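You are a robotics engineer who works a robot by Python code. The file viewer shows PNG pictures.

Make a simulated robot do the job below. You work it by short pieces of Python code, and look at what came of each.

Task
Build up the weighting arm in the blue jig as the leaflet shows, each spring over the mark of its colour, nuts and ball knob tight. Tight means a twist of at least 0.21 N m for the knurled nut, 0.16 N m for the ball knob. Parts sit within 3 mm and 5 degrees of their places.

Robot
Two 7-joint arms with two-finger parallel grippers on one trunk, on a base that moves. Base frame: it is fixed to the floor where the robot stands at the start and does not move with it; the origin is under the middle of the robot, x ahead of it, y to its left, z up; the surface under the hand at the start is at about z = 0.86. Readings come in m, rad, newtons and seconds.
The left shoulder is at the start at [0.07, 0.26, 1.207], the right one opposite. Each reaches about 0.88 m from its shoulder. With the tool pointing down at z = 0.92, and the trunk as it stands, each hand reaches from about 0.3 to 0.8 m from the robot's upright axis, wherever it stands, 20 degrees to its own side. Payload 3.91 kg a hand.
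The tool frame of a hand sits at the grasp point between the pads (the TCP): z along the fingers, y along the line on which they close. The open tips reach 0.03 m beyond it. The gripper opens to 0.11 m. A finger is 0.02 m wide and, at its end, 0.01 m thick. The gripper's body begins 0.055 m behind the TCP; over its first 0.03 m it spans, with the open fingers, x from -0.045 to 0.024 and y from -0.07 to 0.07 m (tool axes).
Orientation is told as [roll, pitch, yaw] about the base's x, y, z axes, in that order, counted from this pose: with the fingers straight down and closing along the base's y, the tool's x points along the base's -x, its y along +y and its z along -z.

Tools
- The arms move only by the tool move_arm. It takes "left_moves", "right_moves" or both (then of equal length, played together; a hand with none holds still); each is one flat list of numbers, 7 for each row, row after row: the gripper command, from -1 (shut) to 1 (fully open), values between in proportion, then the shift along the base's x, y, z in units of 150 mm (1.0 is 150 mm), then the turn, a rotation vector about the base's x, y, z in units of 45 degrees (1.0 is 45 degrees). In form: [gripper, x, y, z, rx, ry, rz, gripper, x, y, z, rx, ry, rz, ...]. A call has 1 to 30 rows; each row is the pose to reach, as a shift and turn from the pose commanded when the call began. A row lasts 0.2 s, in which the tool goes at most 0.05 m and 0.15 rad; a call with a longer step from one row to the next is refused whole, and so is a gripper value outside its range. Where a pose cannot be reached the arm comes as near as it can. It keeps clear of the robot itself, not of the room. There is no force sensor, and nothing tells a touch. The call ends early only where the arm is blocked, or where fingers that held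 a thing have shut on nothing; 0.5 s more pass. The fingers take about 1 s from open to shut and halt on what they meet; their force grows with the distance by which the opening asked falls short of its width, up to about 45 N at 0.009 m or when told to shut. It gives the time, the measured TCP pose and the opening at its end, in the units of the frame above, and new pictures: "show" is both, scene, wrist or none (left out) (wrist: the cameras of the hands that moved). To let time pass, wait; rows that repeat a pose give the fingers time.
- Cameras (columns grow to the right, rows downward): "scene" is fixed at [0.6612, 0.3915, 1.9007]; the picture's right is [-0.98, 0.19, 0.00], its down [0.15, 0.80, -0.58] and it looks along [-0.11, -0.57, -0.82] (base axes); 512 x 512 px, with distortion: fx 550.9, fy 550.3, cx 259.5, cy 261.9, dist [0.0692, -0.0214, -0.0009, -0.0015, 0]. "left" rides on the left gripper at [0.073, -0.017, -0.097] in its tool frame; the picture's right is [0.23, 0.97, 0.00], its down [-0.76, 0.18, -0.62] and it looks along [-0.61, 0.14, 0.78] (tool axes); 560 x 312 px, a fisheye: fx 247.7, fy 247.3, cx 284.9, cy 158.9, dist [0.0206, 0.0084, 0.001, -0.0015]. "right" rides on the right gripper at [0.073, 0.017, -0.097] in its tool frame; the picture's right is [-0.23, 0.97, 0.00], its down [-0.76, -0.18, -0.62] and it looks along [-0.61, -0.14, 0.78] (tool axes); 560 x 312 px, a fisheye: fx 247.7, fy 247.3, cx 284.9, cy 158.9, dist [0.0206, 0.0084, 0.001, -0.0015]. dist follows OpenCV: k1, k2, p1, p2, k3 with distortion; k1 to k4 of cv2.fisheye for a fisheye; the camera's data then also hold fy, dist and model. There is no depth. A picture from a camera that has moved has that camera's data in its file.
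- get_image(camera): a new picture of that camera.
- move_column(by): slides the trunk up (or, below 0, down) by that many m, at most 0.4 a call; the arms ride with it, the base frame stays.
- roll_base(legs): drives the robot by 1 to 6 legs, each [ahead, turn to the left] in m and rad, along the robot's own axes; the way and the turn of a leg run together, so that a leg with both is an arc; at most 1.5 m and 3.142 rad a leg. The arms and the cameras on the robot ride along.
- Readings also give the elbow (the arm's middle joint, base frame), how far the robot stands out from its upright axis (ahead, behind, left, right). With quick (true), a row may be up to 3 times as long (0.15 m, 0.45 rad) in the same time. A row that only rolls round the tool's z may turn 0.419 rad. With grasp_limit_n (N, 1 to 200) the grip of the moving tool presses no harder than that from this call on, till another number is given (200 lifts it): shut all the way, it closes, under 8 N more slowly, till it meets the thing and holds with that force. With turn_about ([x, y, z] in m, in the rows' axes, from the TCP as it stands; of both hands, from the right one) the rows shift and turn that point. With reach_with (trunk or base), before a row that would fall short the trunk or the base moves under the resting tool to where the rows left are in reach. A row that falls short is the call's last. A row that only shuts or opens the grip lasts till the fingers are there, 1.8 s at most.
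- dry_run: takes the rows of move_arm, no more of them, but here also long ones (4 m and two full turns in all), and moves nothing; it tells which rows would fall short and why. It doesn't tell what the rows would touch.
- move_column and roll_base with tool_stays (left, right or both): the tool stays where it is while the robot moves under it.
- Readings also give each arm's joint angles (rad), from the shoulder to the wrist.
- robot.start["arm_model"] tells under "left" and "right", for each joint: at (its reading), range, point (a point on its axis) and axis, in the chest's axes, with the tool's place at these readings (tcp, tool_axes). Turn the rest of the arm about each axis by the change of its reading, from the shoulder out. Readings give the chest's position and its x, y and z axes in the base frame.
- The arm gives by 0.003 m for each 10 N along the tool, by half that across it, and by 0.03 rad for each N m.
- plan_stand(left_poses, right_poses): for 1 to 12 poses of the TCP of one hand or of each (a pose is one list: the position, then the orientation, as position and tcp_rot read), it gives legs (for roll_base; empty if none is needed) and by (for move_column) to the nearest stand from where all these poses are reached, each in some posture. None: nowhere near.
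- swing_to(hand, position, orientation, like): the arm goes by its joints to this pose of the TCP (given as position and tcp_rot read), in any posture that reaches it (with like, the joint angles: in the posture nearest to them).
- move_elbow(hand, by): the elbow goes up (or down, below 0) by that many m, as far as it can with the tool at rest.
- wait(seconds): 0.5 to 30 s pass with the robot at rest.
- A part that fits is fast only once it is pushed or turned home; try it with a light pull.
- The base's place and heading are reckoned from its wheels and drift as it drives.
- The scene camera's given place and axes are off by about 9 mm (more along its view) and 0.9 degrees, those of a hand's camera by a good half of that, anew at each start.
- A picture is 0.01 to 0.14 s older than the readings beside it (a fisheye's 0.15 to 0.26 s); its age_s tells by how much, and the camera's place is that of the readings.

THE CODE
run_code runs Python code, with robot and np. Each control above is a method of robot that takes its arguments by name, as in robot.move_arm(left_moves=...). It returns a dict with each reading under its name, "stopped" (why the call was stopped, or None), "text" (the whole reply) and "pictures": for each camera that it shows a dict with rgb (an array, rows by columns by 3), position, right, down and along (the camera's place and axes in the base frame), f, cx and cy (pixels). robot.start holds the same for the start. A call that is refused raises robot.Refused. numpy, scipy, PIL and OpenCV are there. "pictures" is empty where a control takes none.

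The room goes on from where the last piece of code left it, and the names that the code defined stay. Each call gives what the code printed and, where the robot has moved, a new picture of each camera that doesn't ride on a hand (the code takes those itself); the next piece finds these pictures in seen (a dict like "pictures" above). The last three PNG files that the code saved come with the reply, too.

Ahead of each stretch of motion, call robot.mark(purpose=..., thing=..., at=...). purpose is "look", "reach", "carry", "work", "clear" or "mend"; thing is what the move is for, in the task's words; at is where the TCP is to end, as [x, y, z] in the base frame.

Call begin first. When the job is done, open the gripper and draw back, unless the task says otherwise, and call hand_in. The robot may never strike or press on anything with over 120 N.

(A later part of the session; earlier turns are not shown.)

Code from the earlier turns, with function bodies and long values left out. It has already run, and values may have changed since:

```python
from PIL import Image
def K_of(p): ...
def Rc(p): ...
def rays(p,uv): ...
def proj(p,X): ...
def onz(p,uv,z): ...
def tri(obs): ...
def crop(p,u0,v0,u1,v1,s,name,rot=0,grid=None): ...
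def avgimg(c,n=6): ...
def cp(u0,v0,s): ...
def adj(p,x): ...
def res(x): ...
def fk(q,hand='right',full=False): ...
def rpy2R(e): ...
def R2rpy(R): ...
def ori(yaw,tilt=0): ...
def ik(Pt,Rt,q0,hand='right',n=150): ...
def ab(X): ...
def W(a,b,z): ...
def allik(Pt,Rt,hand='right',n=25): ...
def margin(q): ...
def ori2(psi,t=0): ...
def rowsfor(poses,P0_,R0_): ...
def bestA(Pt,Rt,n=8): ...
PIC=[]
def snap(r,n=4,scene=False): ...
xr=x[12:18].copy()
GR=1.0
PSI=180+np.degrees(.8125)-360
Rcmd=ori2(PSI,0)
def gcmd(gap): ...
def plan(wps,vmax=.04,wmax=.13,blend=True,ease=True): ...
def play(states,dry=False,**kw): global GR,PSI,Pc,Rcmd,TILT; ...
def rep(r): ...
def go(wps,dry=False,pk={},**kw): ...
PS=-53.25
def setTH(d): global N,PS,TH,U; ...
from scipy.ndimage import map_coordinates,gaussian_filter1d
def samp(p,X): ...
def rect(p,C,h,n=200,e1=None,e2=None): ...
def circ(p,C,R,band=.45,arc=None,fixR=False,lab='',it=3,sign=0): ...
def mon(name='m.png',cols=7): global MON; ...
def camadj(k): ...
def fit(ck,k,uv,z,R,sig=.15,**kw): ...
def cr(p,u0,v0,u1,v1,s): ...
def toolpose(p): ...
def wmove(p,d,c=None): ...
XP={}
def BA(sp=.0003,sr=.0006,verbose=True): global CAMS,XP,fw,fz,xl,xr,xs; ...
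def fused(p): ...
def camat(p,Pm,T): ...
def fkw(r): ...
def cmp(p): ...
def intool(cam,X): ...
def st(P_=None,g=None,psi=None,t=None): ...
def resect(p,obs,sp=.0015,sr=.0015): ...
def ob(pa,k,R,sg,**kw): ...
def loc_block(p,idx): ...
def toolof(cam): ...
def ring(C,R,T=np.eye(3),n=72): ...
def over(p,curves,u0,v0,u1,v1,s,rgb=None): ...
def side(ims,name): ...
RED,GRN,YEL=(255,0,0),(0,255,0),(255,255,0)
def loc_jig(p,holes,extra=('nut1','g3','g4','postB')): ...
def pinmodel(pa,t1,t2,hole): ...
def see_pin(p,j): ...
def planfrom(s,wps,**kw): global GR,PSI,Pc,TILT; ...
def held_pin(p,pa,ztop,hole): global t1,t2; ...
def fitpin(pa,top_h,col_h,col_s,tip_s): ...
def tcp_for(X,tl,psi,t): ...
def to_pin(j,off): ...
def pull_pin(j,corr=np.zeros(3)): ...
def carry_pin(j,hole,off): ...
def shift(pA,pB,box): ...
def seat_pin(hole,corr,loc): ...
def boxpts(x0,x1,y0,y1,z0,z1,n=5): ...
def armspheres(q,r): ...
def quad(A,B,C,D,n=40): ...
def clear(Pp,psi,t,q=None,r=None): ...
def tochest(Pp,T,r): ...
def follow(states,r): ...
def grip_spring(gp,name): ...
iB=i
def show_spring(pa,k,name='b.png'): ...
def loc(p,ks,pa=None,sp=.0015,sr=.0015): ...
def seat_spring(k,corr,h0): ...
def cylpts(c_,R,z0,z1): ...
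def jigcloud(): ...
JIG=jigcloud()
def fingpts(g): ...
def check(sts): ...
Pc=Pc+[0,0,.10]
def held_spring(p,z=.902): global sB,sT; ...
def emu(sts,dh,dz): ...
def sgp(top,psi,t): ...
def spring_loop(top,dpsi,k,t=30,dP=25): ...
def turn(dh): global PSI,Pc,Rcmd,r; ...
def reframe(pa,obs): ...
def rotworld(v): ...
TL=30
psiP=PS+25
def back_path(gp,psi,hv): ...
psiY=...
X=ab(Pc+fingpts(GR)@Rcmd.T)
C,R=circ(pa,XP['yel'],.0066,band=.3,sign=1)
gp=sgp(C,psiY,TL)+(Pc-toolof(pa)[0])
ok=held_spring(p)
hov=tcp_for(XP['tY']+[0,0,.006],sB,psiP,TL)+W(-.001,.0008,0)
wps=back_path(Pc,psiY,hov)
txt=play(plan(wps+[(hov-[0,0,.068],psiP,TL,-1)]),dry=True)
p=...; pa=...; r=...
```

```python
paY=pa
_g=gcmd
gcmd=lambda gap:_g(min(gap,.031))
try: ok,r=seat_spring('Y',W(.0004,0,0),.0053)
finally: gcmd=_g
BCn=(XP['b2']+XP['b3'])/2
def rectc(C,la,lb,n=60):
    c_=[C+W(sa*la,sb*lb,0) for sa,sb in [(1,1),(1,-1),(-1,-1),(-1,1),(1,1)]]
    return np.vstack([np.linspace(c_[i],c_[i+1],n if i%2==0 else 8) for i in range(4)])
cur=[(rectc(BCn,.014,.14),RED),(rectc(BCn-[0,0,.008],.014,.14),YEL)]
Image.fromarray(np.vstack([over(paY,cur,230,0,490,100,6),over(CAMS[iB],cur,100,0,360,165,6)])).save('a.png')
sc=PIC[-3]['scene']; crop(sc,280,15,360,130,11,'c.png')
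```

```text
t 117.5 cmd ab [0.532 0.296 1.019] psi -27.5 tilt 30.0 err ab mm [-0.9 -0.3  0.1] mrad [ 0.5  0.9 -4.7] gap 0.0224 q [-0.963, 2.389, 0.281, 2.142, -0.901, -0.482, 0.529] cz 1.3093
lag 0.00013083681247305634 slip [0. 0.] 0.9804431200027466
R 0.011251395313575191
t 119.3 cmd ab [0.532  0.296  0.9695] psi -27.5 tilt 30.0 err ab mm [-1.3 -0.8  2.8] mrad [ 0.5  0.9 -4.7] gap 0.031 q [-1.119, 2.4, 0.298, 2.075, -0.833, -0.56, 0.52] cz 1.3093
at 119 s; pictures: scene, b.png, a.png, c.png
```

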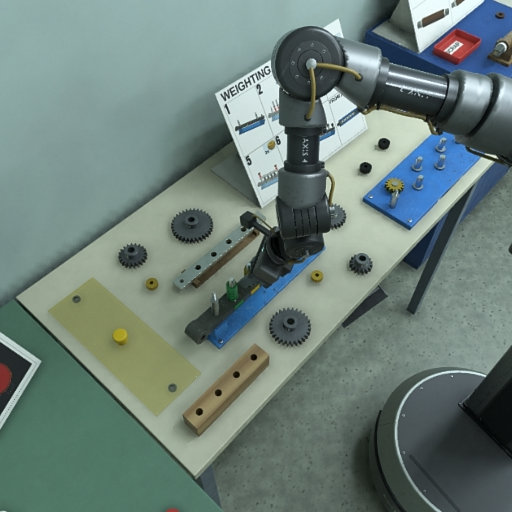

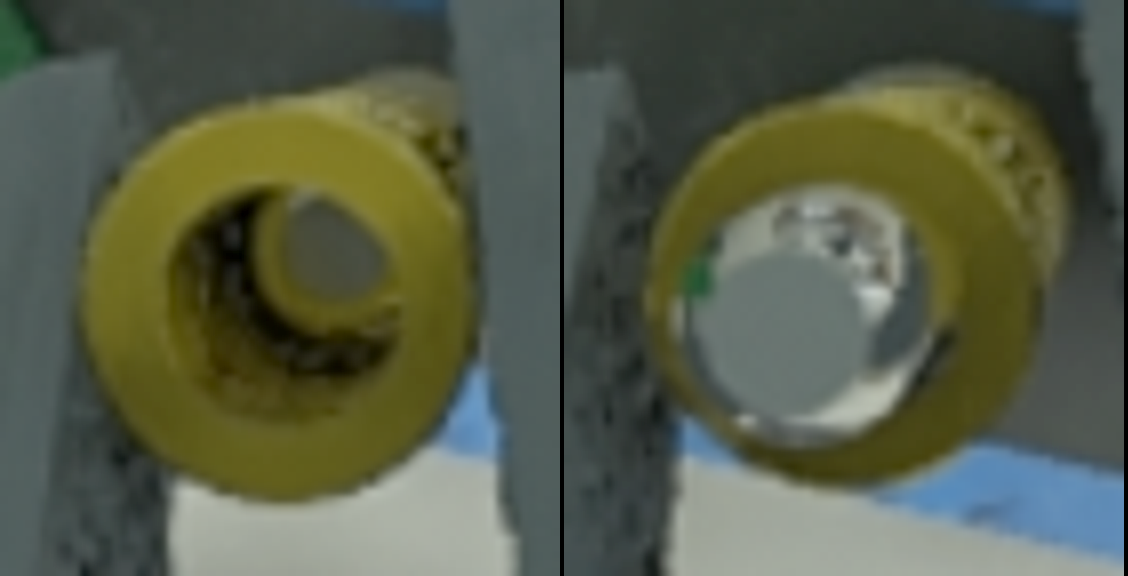

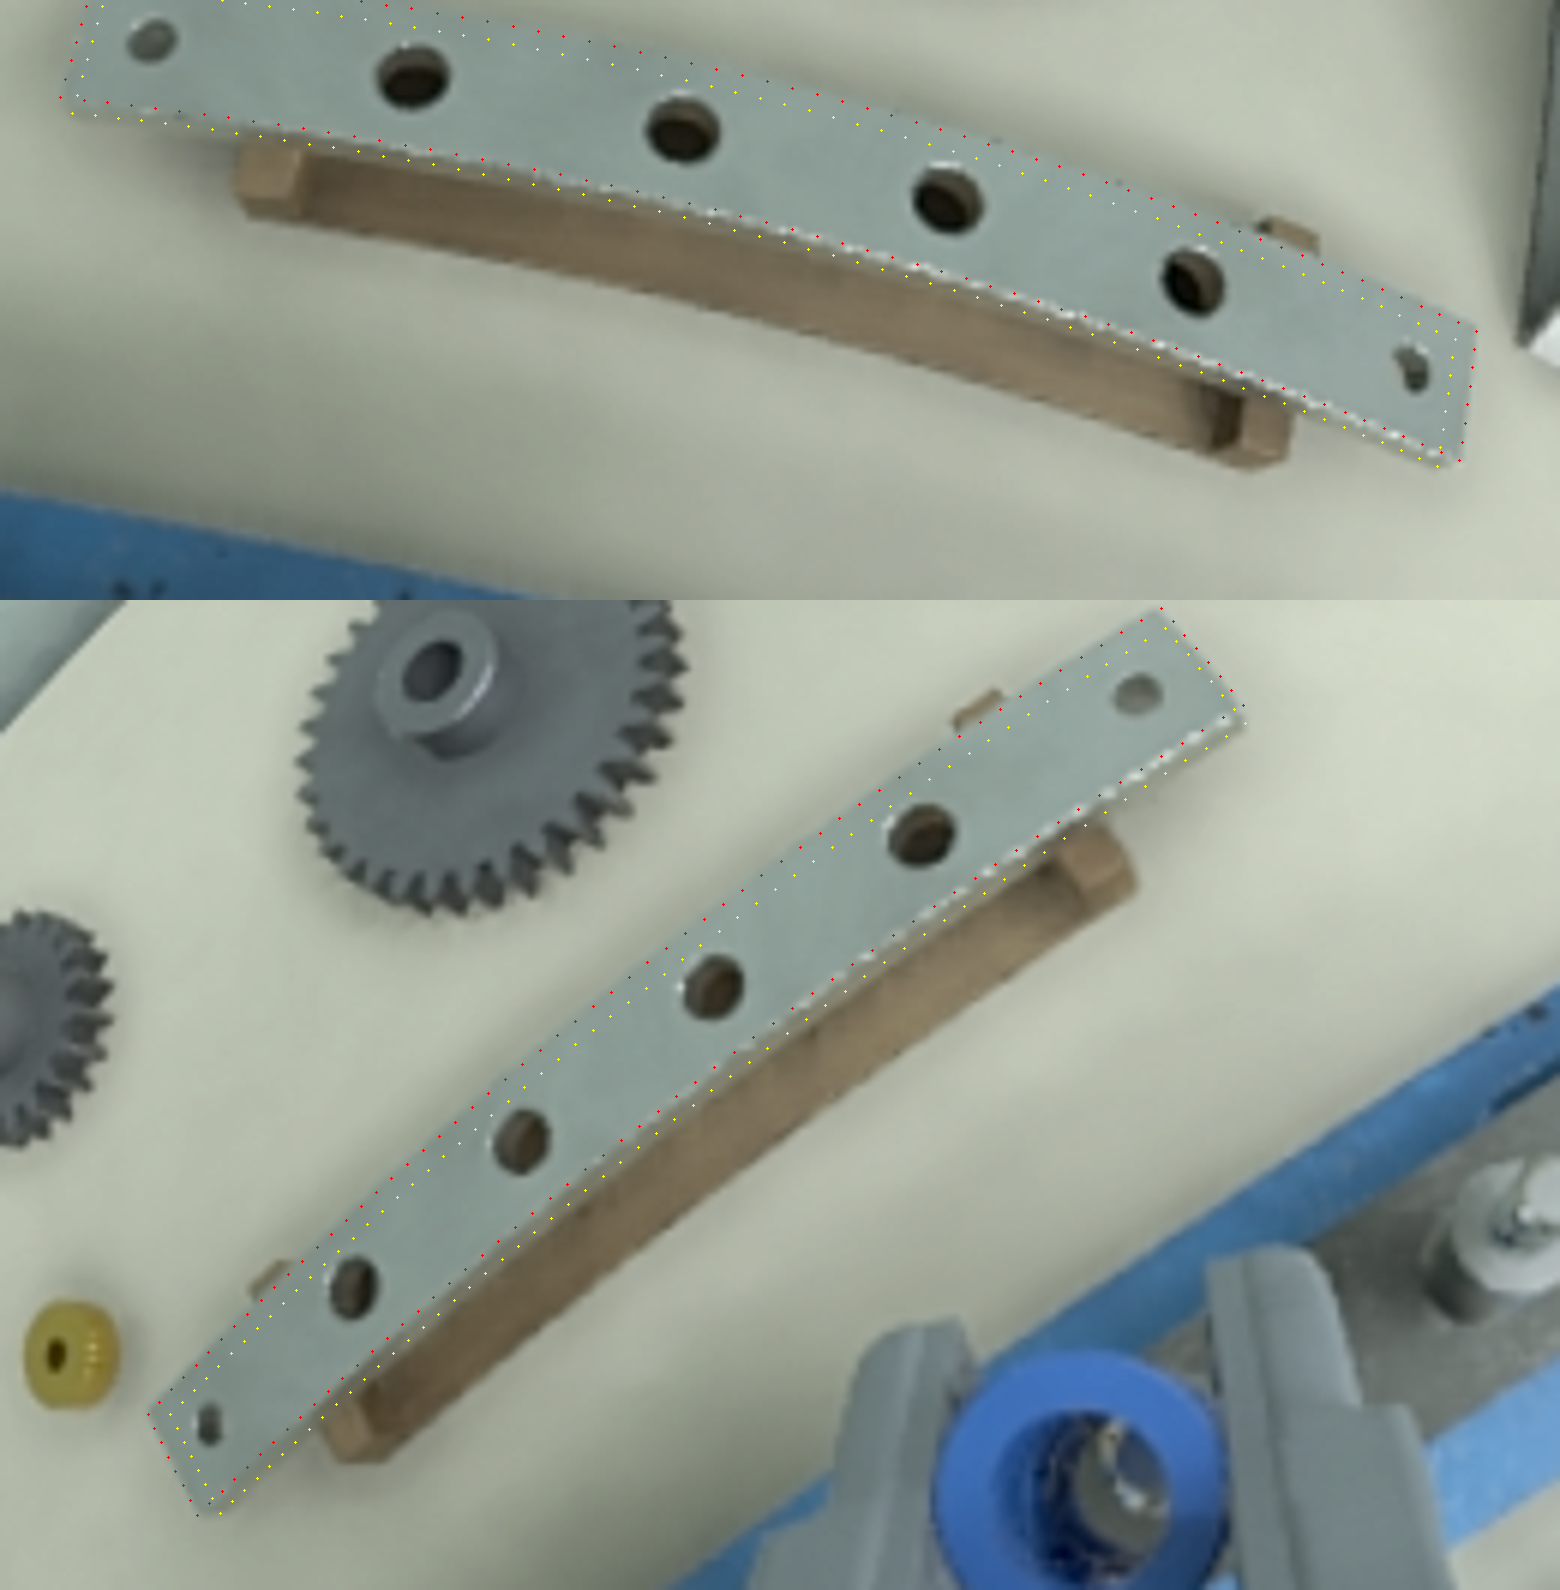

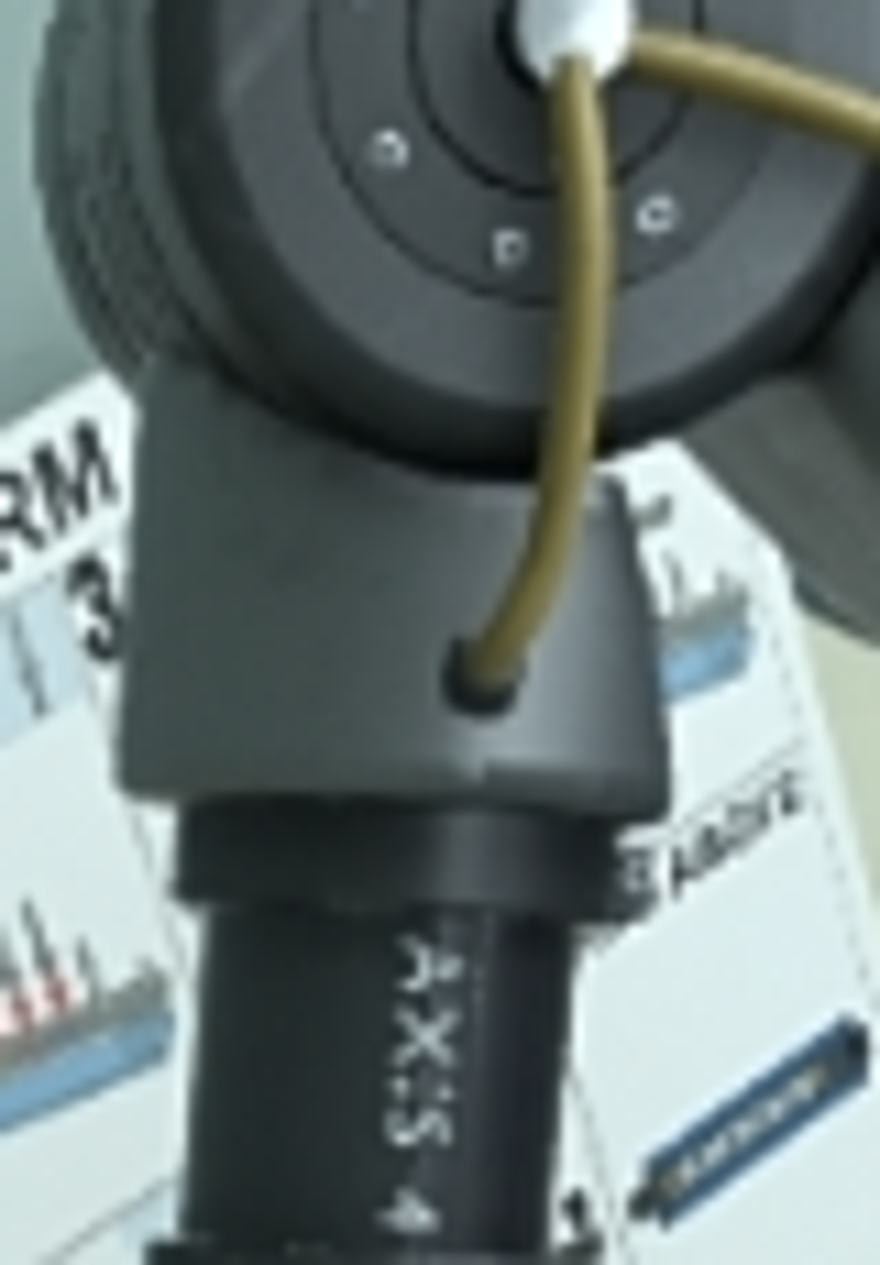

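```python
d=XP['b5']-XP['b0']; psiBar=np.degrees(np.arctan2(d[1],d[0])); d=XP['postG']-XP['postB']; psiJ=np.degrees(np.arctan2(d[1],d[0])); print(psiBar,psiJ,PS+90)
gp=BCn*[1,1,0]+W(-.0008,.001,.9005); g=gcmd(.044)
wps=[(Pc+W(0,.001,.02),PSI,TL,GR,.016),(Pc+W(0,.001,.07),PSI,TL,GR,.03),(Pc+W(.05,-.01,.088),PSI+20,TL-9,g),(gp+[0,0,.09],psiBar-12,5,g),(gp+[0,0,.035],psiBar,0,g,.03),(gp,psiBar,0,g,.018)]
sts=plan(wps); check(sts)
if 'every' in play(sts,dry=True):
    robot.mark(purpose='reach',thing='top bar',at=gp.tolist())
    r=play(sts); p=snap(r,scene=True); crop(p,0,0,560,312,2,'a.png')
    pa=loc(p,['b1','b2','b3']); mon(); print((intool(pa,BCn)*1e3).round(2),(intool(pa,XP['b5'])*1e3).round(2))
```

```text
37.490926617844124 37.55901072655949 37.474913321472066
{'leaf': 0.138, 'wall': 0.187, 'cab': 0.733, 'low': 0.956, 'armleaf': 0.158} jig body 0.026 fingers 0.003 end q [-1.13  2.2  -0.01  1.44 -0.36  0.38 -1.21] ikerr 0.0287 16
right hand would fall short: row 15, 16 (row 15: joint 1 at its end (1 is at the shoulder); short by 0.013 m and 0.0 rad; another posture of the arm reaches the last pose; with reach_with the robot looks for a place from which the rows are in reach)
at 119 s; pictures: scene
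```

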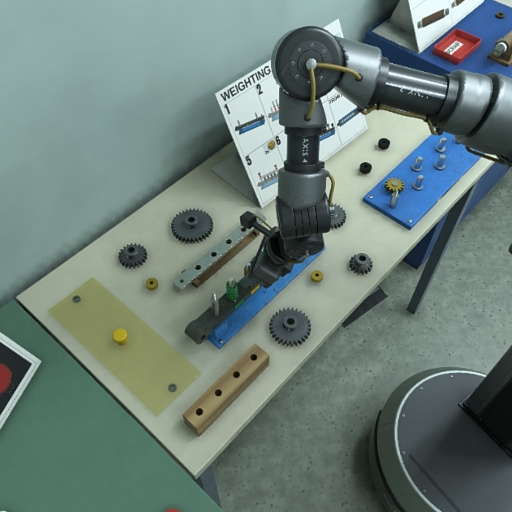

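```python
wps=[(Pc+W(0,.001,.02),PSI,TL,GR,.016),(Pc+W(0,.001,.07),PSI,TL,GR,.03),(Pc+W(.05,-.01,.088),PSI+22,TL-10,g),(gp+[0,0,.112],psiBar,0,g)]
sts=plan(wps); check(sts)
if 'every' in play(sts,dry=True):
    robot.mark(purpose='reach',thing='top bar',at=gp.tolist())
    r=play(sts); p=snap(r); pa=loc(p,['b1','b2','b3']); MON=[]; d=intool(pa,BCn); print(d)
    if abs(d[1])<.003:
        r=robot.move_column(by=-.10); Pc=Pc-[0,0,.10]; rep(r)
        p=snap(r,scene=True); crop(p,0,0,560,312,2,'a.png')
        pa=loc(p,['b1','b2','b3']); mon(); print((intool(pa,BCn)*1e3).round(2),(intool(pa,XP['b5'])*1e3).round(2))
```

```text
{'leaf': 0.161, 'wall': 0.189, 'cab': 0.735, 'low': 1.012, 'armleaf': 0.197} jig body 0.026 fingers 0.003 end q [-0.86  2.17  0.03  1.5  -0.67  0.43 -1.33] ikerr 0.0001 14
every row is in reach
t 122.5 cmd ab [0.6675 0.2534 1.0125] psi 37.5 tilt 0.0 err ab mm [-0.1  2.  -0.5] mrad [-3.   4.  -2.8] gap 0.0442 q [-0.853, 2.176, 0.014, 1.501, -0.656, 0.443, -1.325] cz 1.3093
resect cost 2.1 d [ 1.31  1.58 -0.02] [ 0.  -0.1 -0.9] true-cmd [1.11 2.13 0.15] [-3.1  4.1 -3.3]
resect cost 2.1 d [ 1.31  1.58 -0.01] [ 0.  -0.1 -0.9] true-cmd [1.11 2.14 0.16] [-3.1  4.1 -3.3]
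[-0.00273528  0.00022888  0.12785095]
t 124.3 cmd ab [0.6675 0.2534 0.9125] psi 37.5 tilt 0.0 err ab mm [0.2 0.2 1.4] mrad [-3.   1.  -5.7] gap 0.0442 q [-0.853, 2.171, 0.026, 1.499, -0.67, 0.438, -1.328] cz 1.208
resect cost 1.4 d [1.75 1.35 0.38] [-0.2 -0.  -0.7] true-cmd [1.95 1.22 1.01] [-2.2  1.7 -6.2]
resect cost 1.4 d [1.75 1.34 0.38] [-0.2 -0.  -0.7] true-cmd [1.95 1.21 1.01] [-2.2  1.7 -6.2]
[-2.16 -1.09 28.7 ] [122.9   -1.87  28.44]
at 124 s; pictures: scene, a.png, m.png
```

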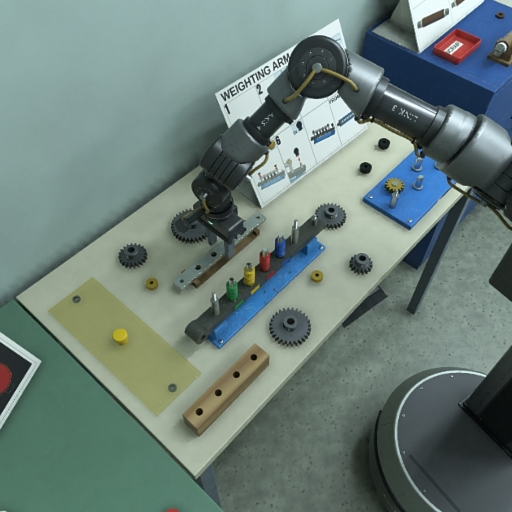

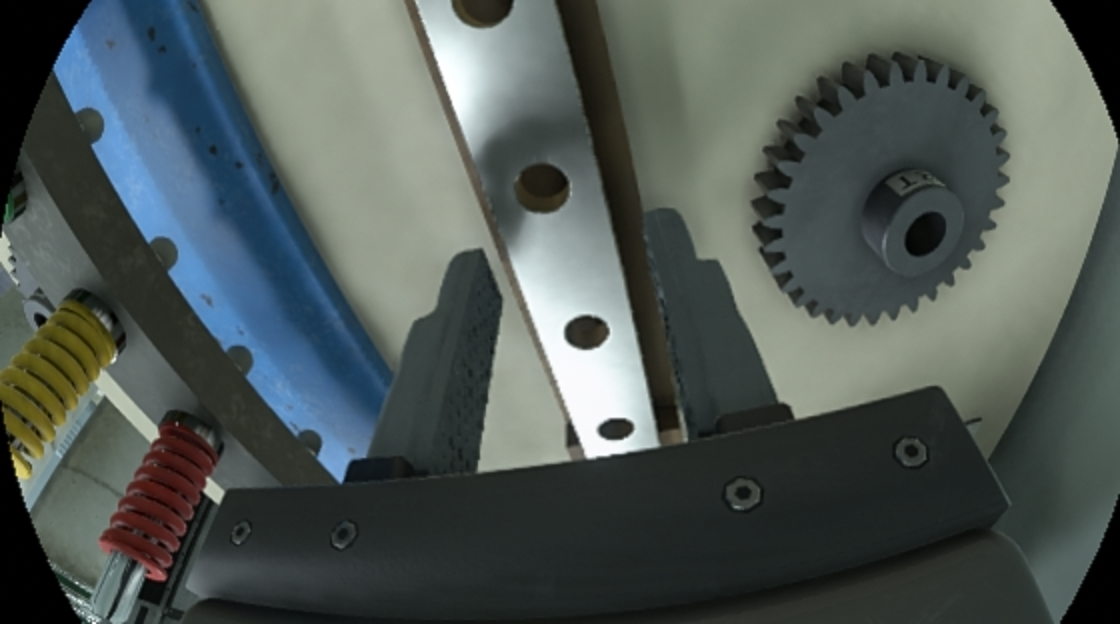

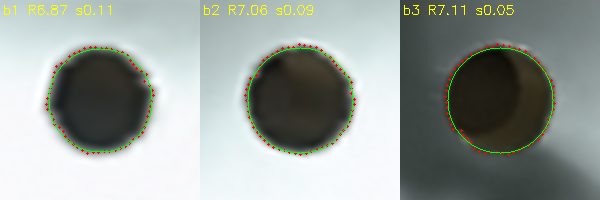

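```python
tgt=Pc+W(-.001,-.002,-.0135); ps=PSI+.25
r=play(plan([(tgt,ps,0,gcmd(.04),.008)])+[st(tgt,gcmd(.04),ps),st(tgt,-1,ps)],grasp_limit_n=40); p=snap(r); pG=p
def bar_in_tool(p,tl,ks=(-1.5,-.5,.5)):
    pa=adj(fused(p),xr); Pt,Tt=toolof(pa); out=[]
    for k in ks:
        C,R=circ(pa,Pt+Tt@(tl+[k*.05,0,0]),.007,sign=1,band=.3); out.append(proj(pa,C)[0])
    return np.array(out)
uvG=bar_in_tool(p,np.array([0,0,.0152])); print(uvG)
assert .025<r['right_finger_gap']<.029
JC=(XP['postB']+XP['postG'])/2
hov=JC+W(-.0012,0,.005+.008+.0152)
wps=[(Pc+[0,0,.02],PSI,0,-1,.012),(Pc+W(-.015,.003,.12),PSI,0,-1,.03),(hov+W(.06,-.008,.018),psiJ+.25,0,-1,.028),(hov+[0,0,.013],psiJ+.25,0,-1,.022),(hov,psiJ+.25,0,-1,.007)]
txt=play(plan(wps+[(hov-[0,0,.032],psiJ,0,-1)]),dry=True); print(txt)
if 'every' in txt:
    robot.mark(purpose='carry',thing='top bar',at=(hov-[0,0,.03]).tolist())
    r=go(wps); p=snap(r,scene=True); crop(p,0,0,560,312,3,'a.png',grid=20); crop(p['scene'],185,190,325,325,7,'b.png')
mon()
```

```text
t 126.2 cmd ab [0.6665 0.2514 0.899 ] psi 37.7 tilt 0.0 err ab mm [0.2 1.  0.7] mrad [-2.   1.  -1.1] gap 0.0296 q [-0.894, 2.162, 0.037, 1.499, -0.644, 0.415, -1.33] cz 1.208
[[308.32092107 229.80332029]
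 [293.59840523 180.25255463]
 [269.9148565  103.06716076]]
Traceback (most recent call last):
  File "code65", line 10, in <module>
    assert .025<r['right_finger_gap']<.029
           ^^^^^^^^^^^^^^^^^^^^^^^^^^^^^^^
AssertionError
at 126 s; pictures: scene
```

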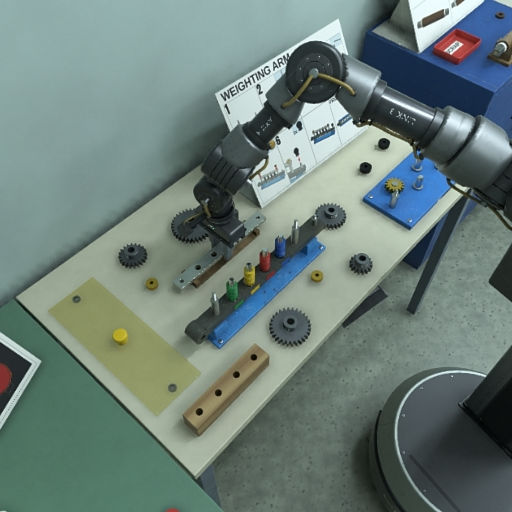

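```python
MON=[]
pa=loc(p,['b1','b2','b3','g2']); mon()
Image.fromarray(over(pa,[(rectc(BCn,.015,.14,120),RED)],150,0,430,250,4)).save('a.png'); print(intool(pa,BCn))
```

```text
resect cost 12.8 d [ 1.87  0.72 -0.54] [-1.3  0.5 -3.6] true-cmd [ 2.07  1.02 -0.75] [-2.6  1.7 -5. ]
resect cost 3.9 d [ 1.92  0.51 -0.81] [-0.2 -0.7 -1.7] true-cmd [ 2.12  0.81 -1.03] [-1.5  0.5 -3.2]
[ 0.00021199 -0.0003112   0.01315291]
at 126 s; pictures: m.png, a.png
```

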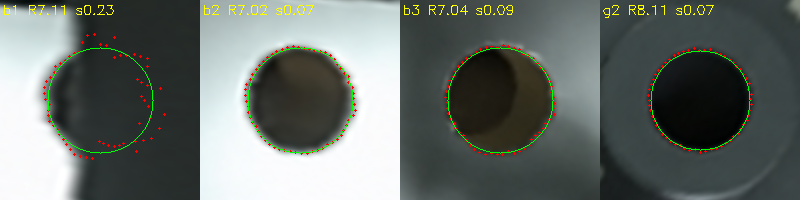

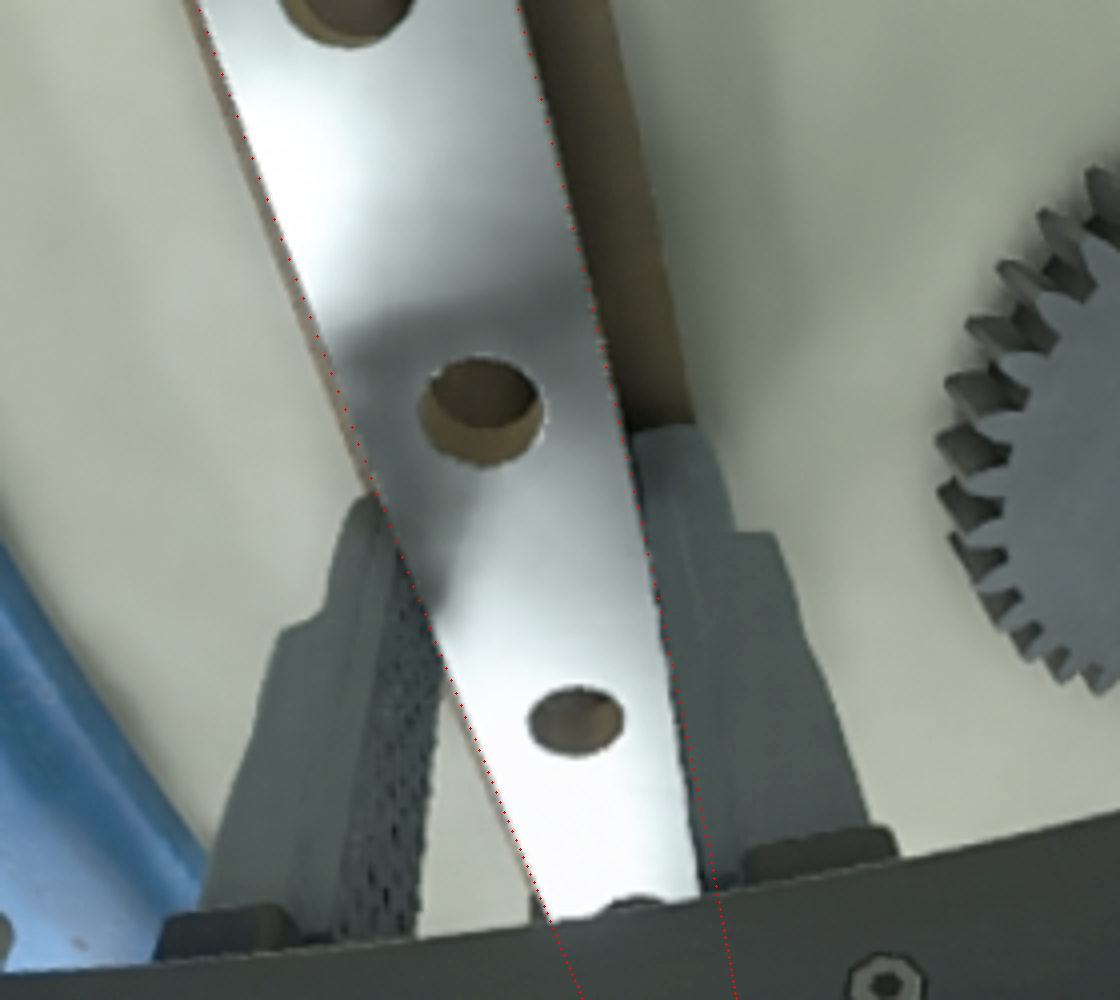

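```python
zb=.0135
JC=(XP['postB']+XP['postG'])/2
hov=JC+W(-.0012,0,.006+.008+zb)
wps=[(Pc+[0,0,.02],PSI,0,-1,.012),(Pc+W(-.015,.003,.12),PSI,0,-1,.03),(hov+W(.06,-.008,.018),psiJ+.2,0,-1,.028),(hov+[0,0,.013],psiJ+.2,0,-1,.022),(hov,psiJ+.2,0,-1,.007)]
txt=play(plan(wps+[(hov-[0,0,.032],psiJ,0,-1)]),dry=True); print(txt)
if 'every' in txt:
    robot.mark(purpose='carry',thing='top bar',at=(hov-[0,0,.03]).tolist())
    r=go(wps); p=snap(r,scene=True); crop(p,0,0,560,312,3,'a.png',grid=20); crop(p['scene'],185,190,325,325,7,'b.png')
```

```text
every row is in reach
t 129.9 cmd ab [0.537  0.2726 1.0262] psi 37.8 tilt 0.0 err ab mm [-0.3  0.8  1.2] mrad [-2.   3.  -1.4] gap 0.0296 q [-0.511, 2.32, 0.087, 1.936, -0.834, 0.412, -1.005] cz 1.2087
at 130 s; pictures: scene, a.png, b.png
```

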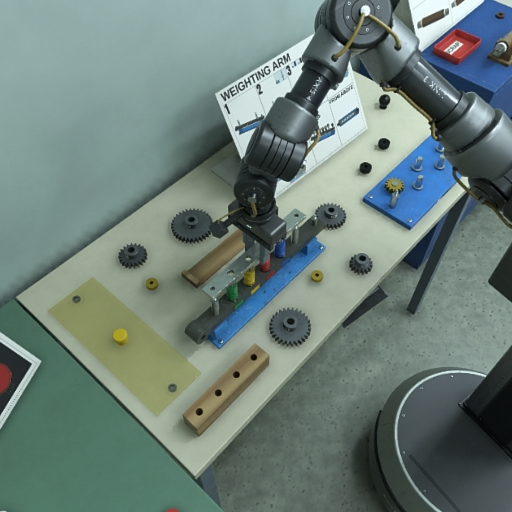

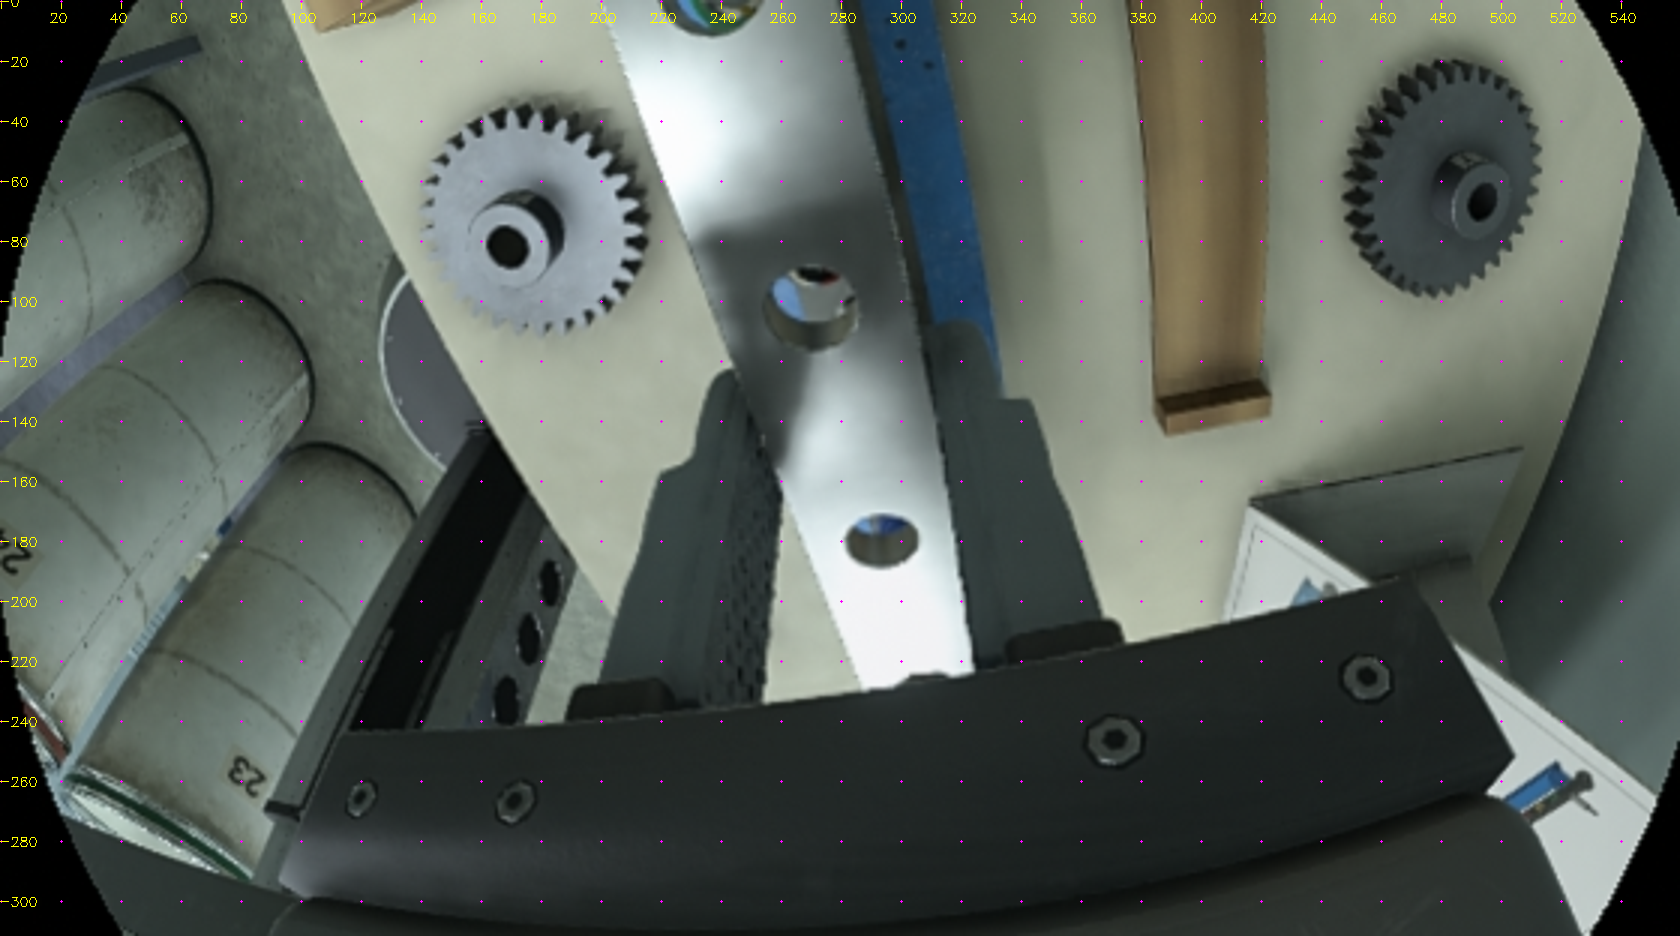

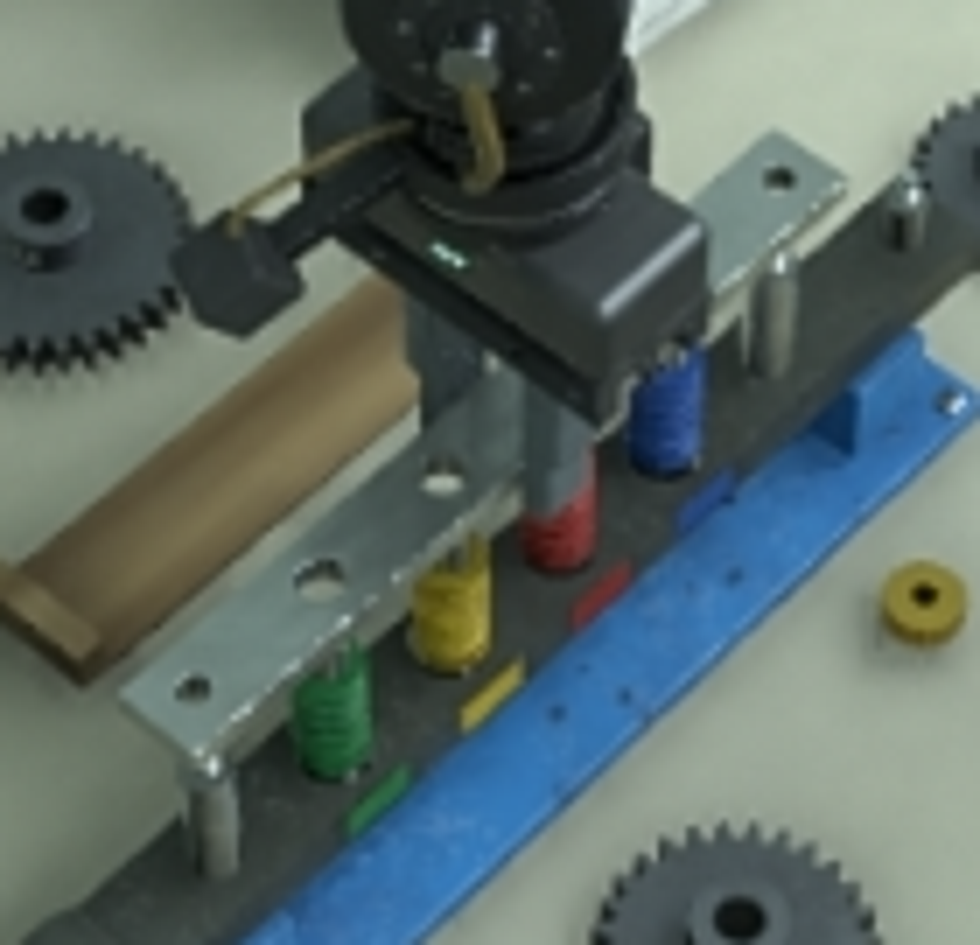

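```python
def bar_state(p):
    pa=loc(p,['g1','g2']); Pt,Tt=toolof(pa)
    H=[circ(pa,Pt+Tt@[k*.05,0,zb],.007,band=.25)[0] for k in (-.5,.5)]
    print('in tool',[(intool(pa,h)*1e3).round(2) for h in H],proj(pa,H).round(2).tolist())
    t0=(intool(pa,H[0])+intool(pa,H[1]))/2
    # long edges
    xs_=np.r_[np.linspace(-.06,-.02,12),np.linspace(.02,.065,14)]; ys=np.linspace(-.0012,.0012,49); mid=[]
    for x_ in xs_:
        e_=[]
        for s_ in (1,-1):
            I=samp(pa,Pt+(np.c_[np.full(49,x_),s_*.015+t0[1]+ys,np.full(49,zb)])@Tt.T); gg=gaussian_filter1d(np.linalg.norm(np.gradient(I,axis=0),axis=1),2); e_.append(ys[gg.argmax()])
        mid.append(np.mean(e_))
    sl=np.polyfit(xs_,mid,1); print('edge slope',sl)
    out={}
    for k,s_ in [('postB',-1),('postG',1)]:
        E=Pt+Tt@(t0+s_*.125*np.array([1,sl[0],0])); out[k]=E-XP[k]
        Sx=dict(CAMS['S']); Sx['rgb']=p['scene']['rgb']; Cs,_=circ(Sx,E,.0047,sign=1)
        print(k,'hand',(ab(E-XP[k])*1e3).round(2),'scene',(ab(Cs-XP[k])*1e3).round(2))
    return pa,out
pa,out=bar_state(p); mon()
```

```text
resect cost 1.5 d [ 1.84  0.91 -0.49] [ 0.  -0.7 -1.3] true-cmd [ 1.36  0.61 -0.04] [-2.1  1.1 -3.3]
resect cost 1.4 d [ 1.83  0.91 -0.48] [ 0.  -0.7 -1.3] true-cmd [ 1.35  0.61 -0.02] [-2.1  1.1 -3.2]
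in tool [array([-24.98,  -0.47,  13.5 ]), array([24.73, -0.4 , 13.5 ])] [[293.53, 180.24], [269.9, 103.24]]
edge slope [9.29469272e-03 9.85039756e-06]
postB hand [-1.43  0.31 14.23] scene [ 0.19  0.4  14.23]
postG hand [ 0.82  0.61 13.73] scene [1.000e-02 6.200e-01 1.373e+01]
at 130 s; pictures: m.png
```

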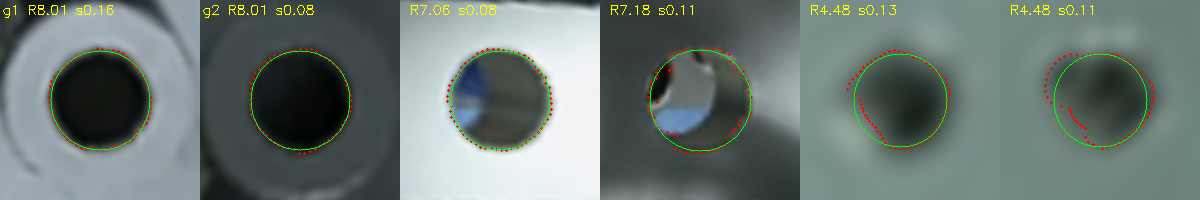

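```python
r=go([(Pc+W(0,-.0004,-.003),PSI,0,-1,.004),(Pc+W(0,-.0004,-.018),PSI,0,-1,.004)]); p=snap(r,scene=True)
pa,out=bar_state(p); MON=[]
side([over(p,[],180,0,380,240,4),over(p['scene'],[],185,190,325,325,7)],'a.png')
```

```text
t 131.4 cmd ab [0.537  0.2722 1.0082] psi 37.8 tilt 0.0 err ab mm [-0.1  0.8  1.5] mrad [-2.   3.  -1.4] gap 0.0296 q [-0.557, 2.307, 0.093, 1.934, -0.813, 0.377, -1.0] cz 1.2087
resect cost 1.8 d [2.02 0.58 1.26] [-0.1 -0.9 -1.1] true-cmd [2.03 0.84 2.22] [-1.2  1.5 -2.8]
resect cost 1.7 d [2.01 0.58 1.26] [-0.1 -0.9 -1. ] true-cmd [2.02 0.84 2.22] [-1.2  1.5 -2.8]
in tool [array([-24.95,  -0.43,  13.5 ]), array([24.84, -0.38, 13.5 ])] [[293.59, 180.19], [269.88, 103.03]]
edge slope [ 8.99213037e-03 -1.47728844e-05]
postB hand [-0.64  0.21 -1.64] scene [-1.88  1.3  -1.64]
postG hand [ 1.44  0.52 -1.92] scene [-0.73  0.57 -1.92]
at 131 s; pictures: scene, a.png
```

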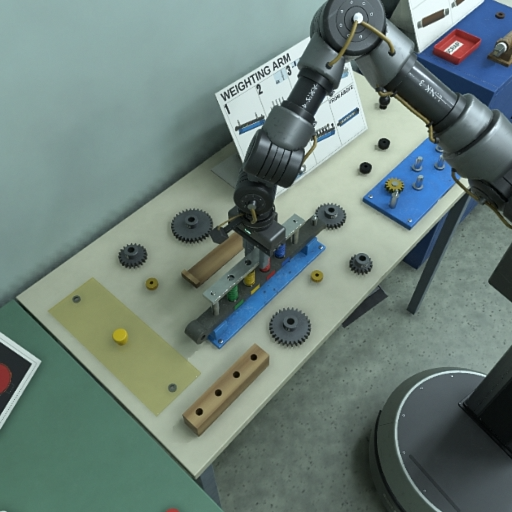

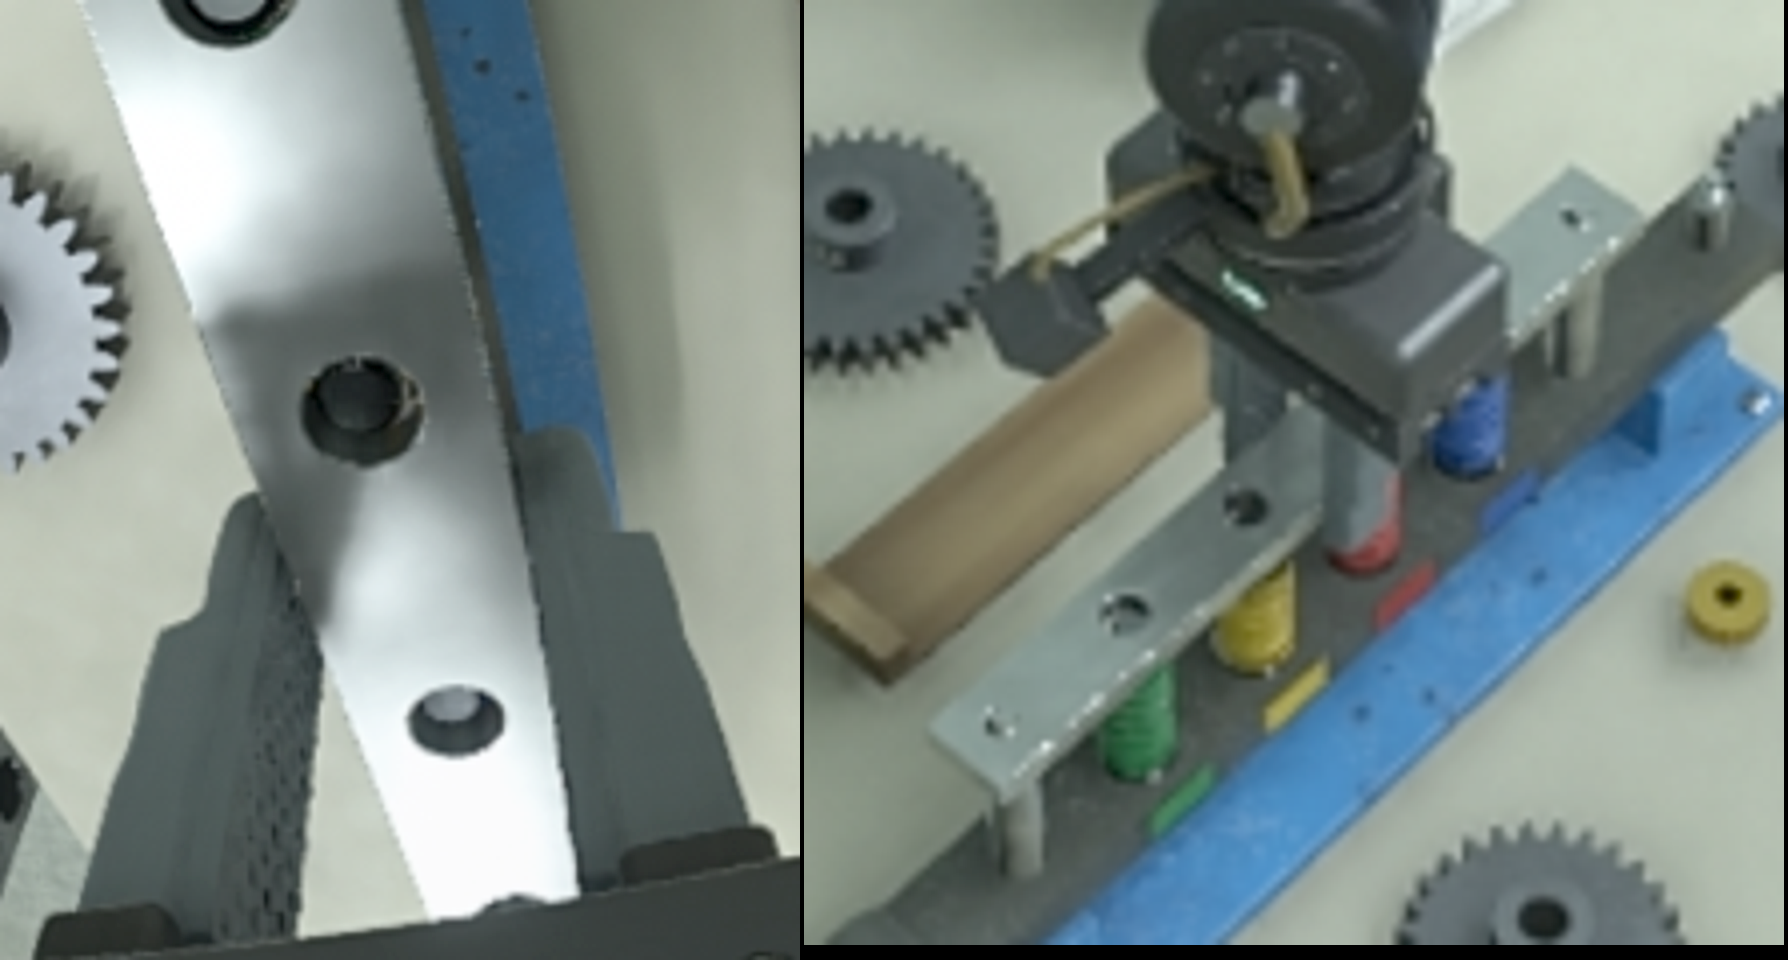

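```python
tgt=Pc+W(-.0003,-.0002,-.015)
r=play(plan([(tgt,PSI,0,-1,.005)])+[st(tgt),st(tgt,gcmd(.046))]); p=snap(r,scene=True)
pa=loc(p,['g1','g2']); MON=[]
for k in 'RY':
    C,R=circ(pa,XP['h'+k]*[1,1,0]+[0,0,.982],.007,band=.15,arc=(-70,70),fixR=True); print(k,ab(C-XP['h'+k]))
MON=[]
cur=[(rectc(JC*[1,1,0]+[0,0,.982],.015,.14,100),RED)]
side([over(pa,cur,180,0,380,240,4),over(CAMS['S'],cur,185,190,325,325,7,p['scene']['rgb'])],'a.png')
side([over(PIC[5],[],315,92,360,135,12),over(PIC[36],[],125,20,175,65,12),over(PIC[29],[],95,108,130,143,15)],'b.png')
```

```text
t 133.5 cmd ab [0.5367 0.272  0.9932] psi 37.8 tilt 0.0 err ab mm [-0.4  2.   3.5] mrad [-2.   3.   0.6] gap 0.0456 q [-0.595, 2.3, 0.099, 1.934, -0.794, 0.349, -0.993] cz 1.2097
resect cost 1.7 d [0.61 1.74 0.46] [ 0.1 -0.7 -1.9] true-cmd [0.28 2.65 2.73] [-2.1  1.8 -2.7]
resect cost 1.7 d [0.61 1.75 0.46] [ 0.1 -0.7 -1.9] true-cmd [0.28 2.65 2.73] [-2.1  1.8 -2.7]
R [-0.00108681  0.00025542  0.05895741]
Y [-0.00099616  0.00040738  0.0589779 ]
at 134 s; pictures: scene, a.png, b.png
```

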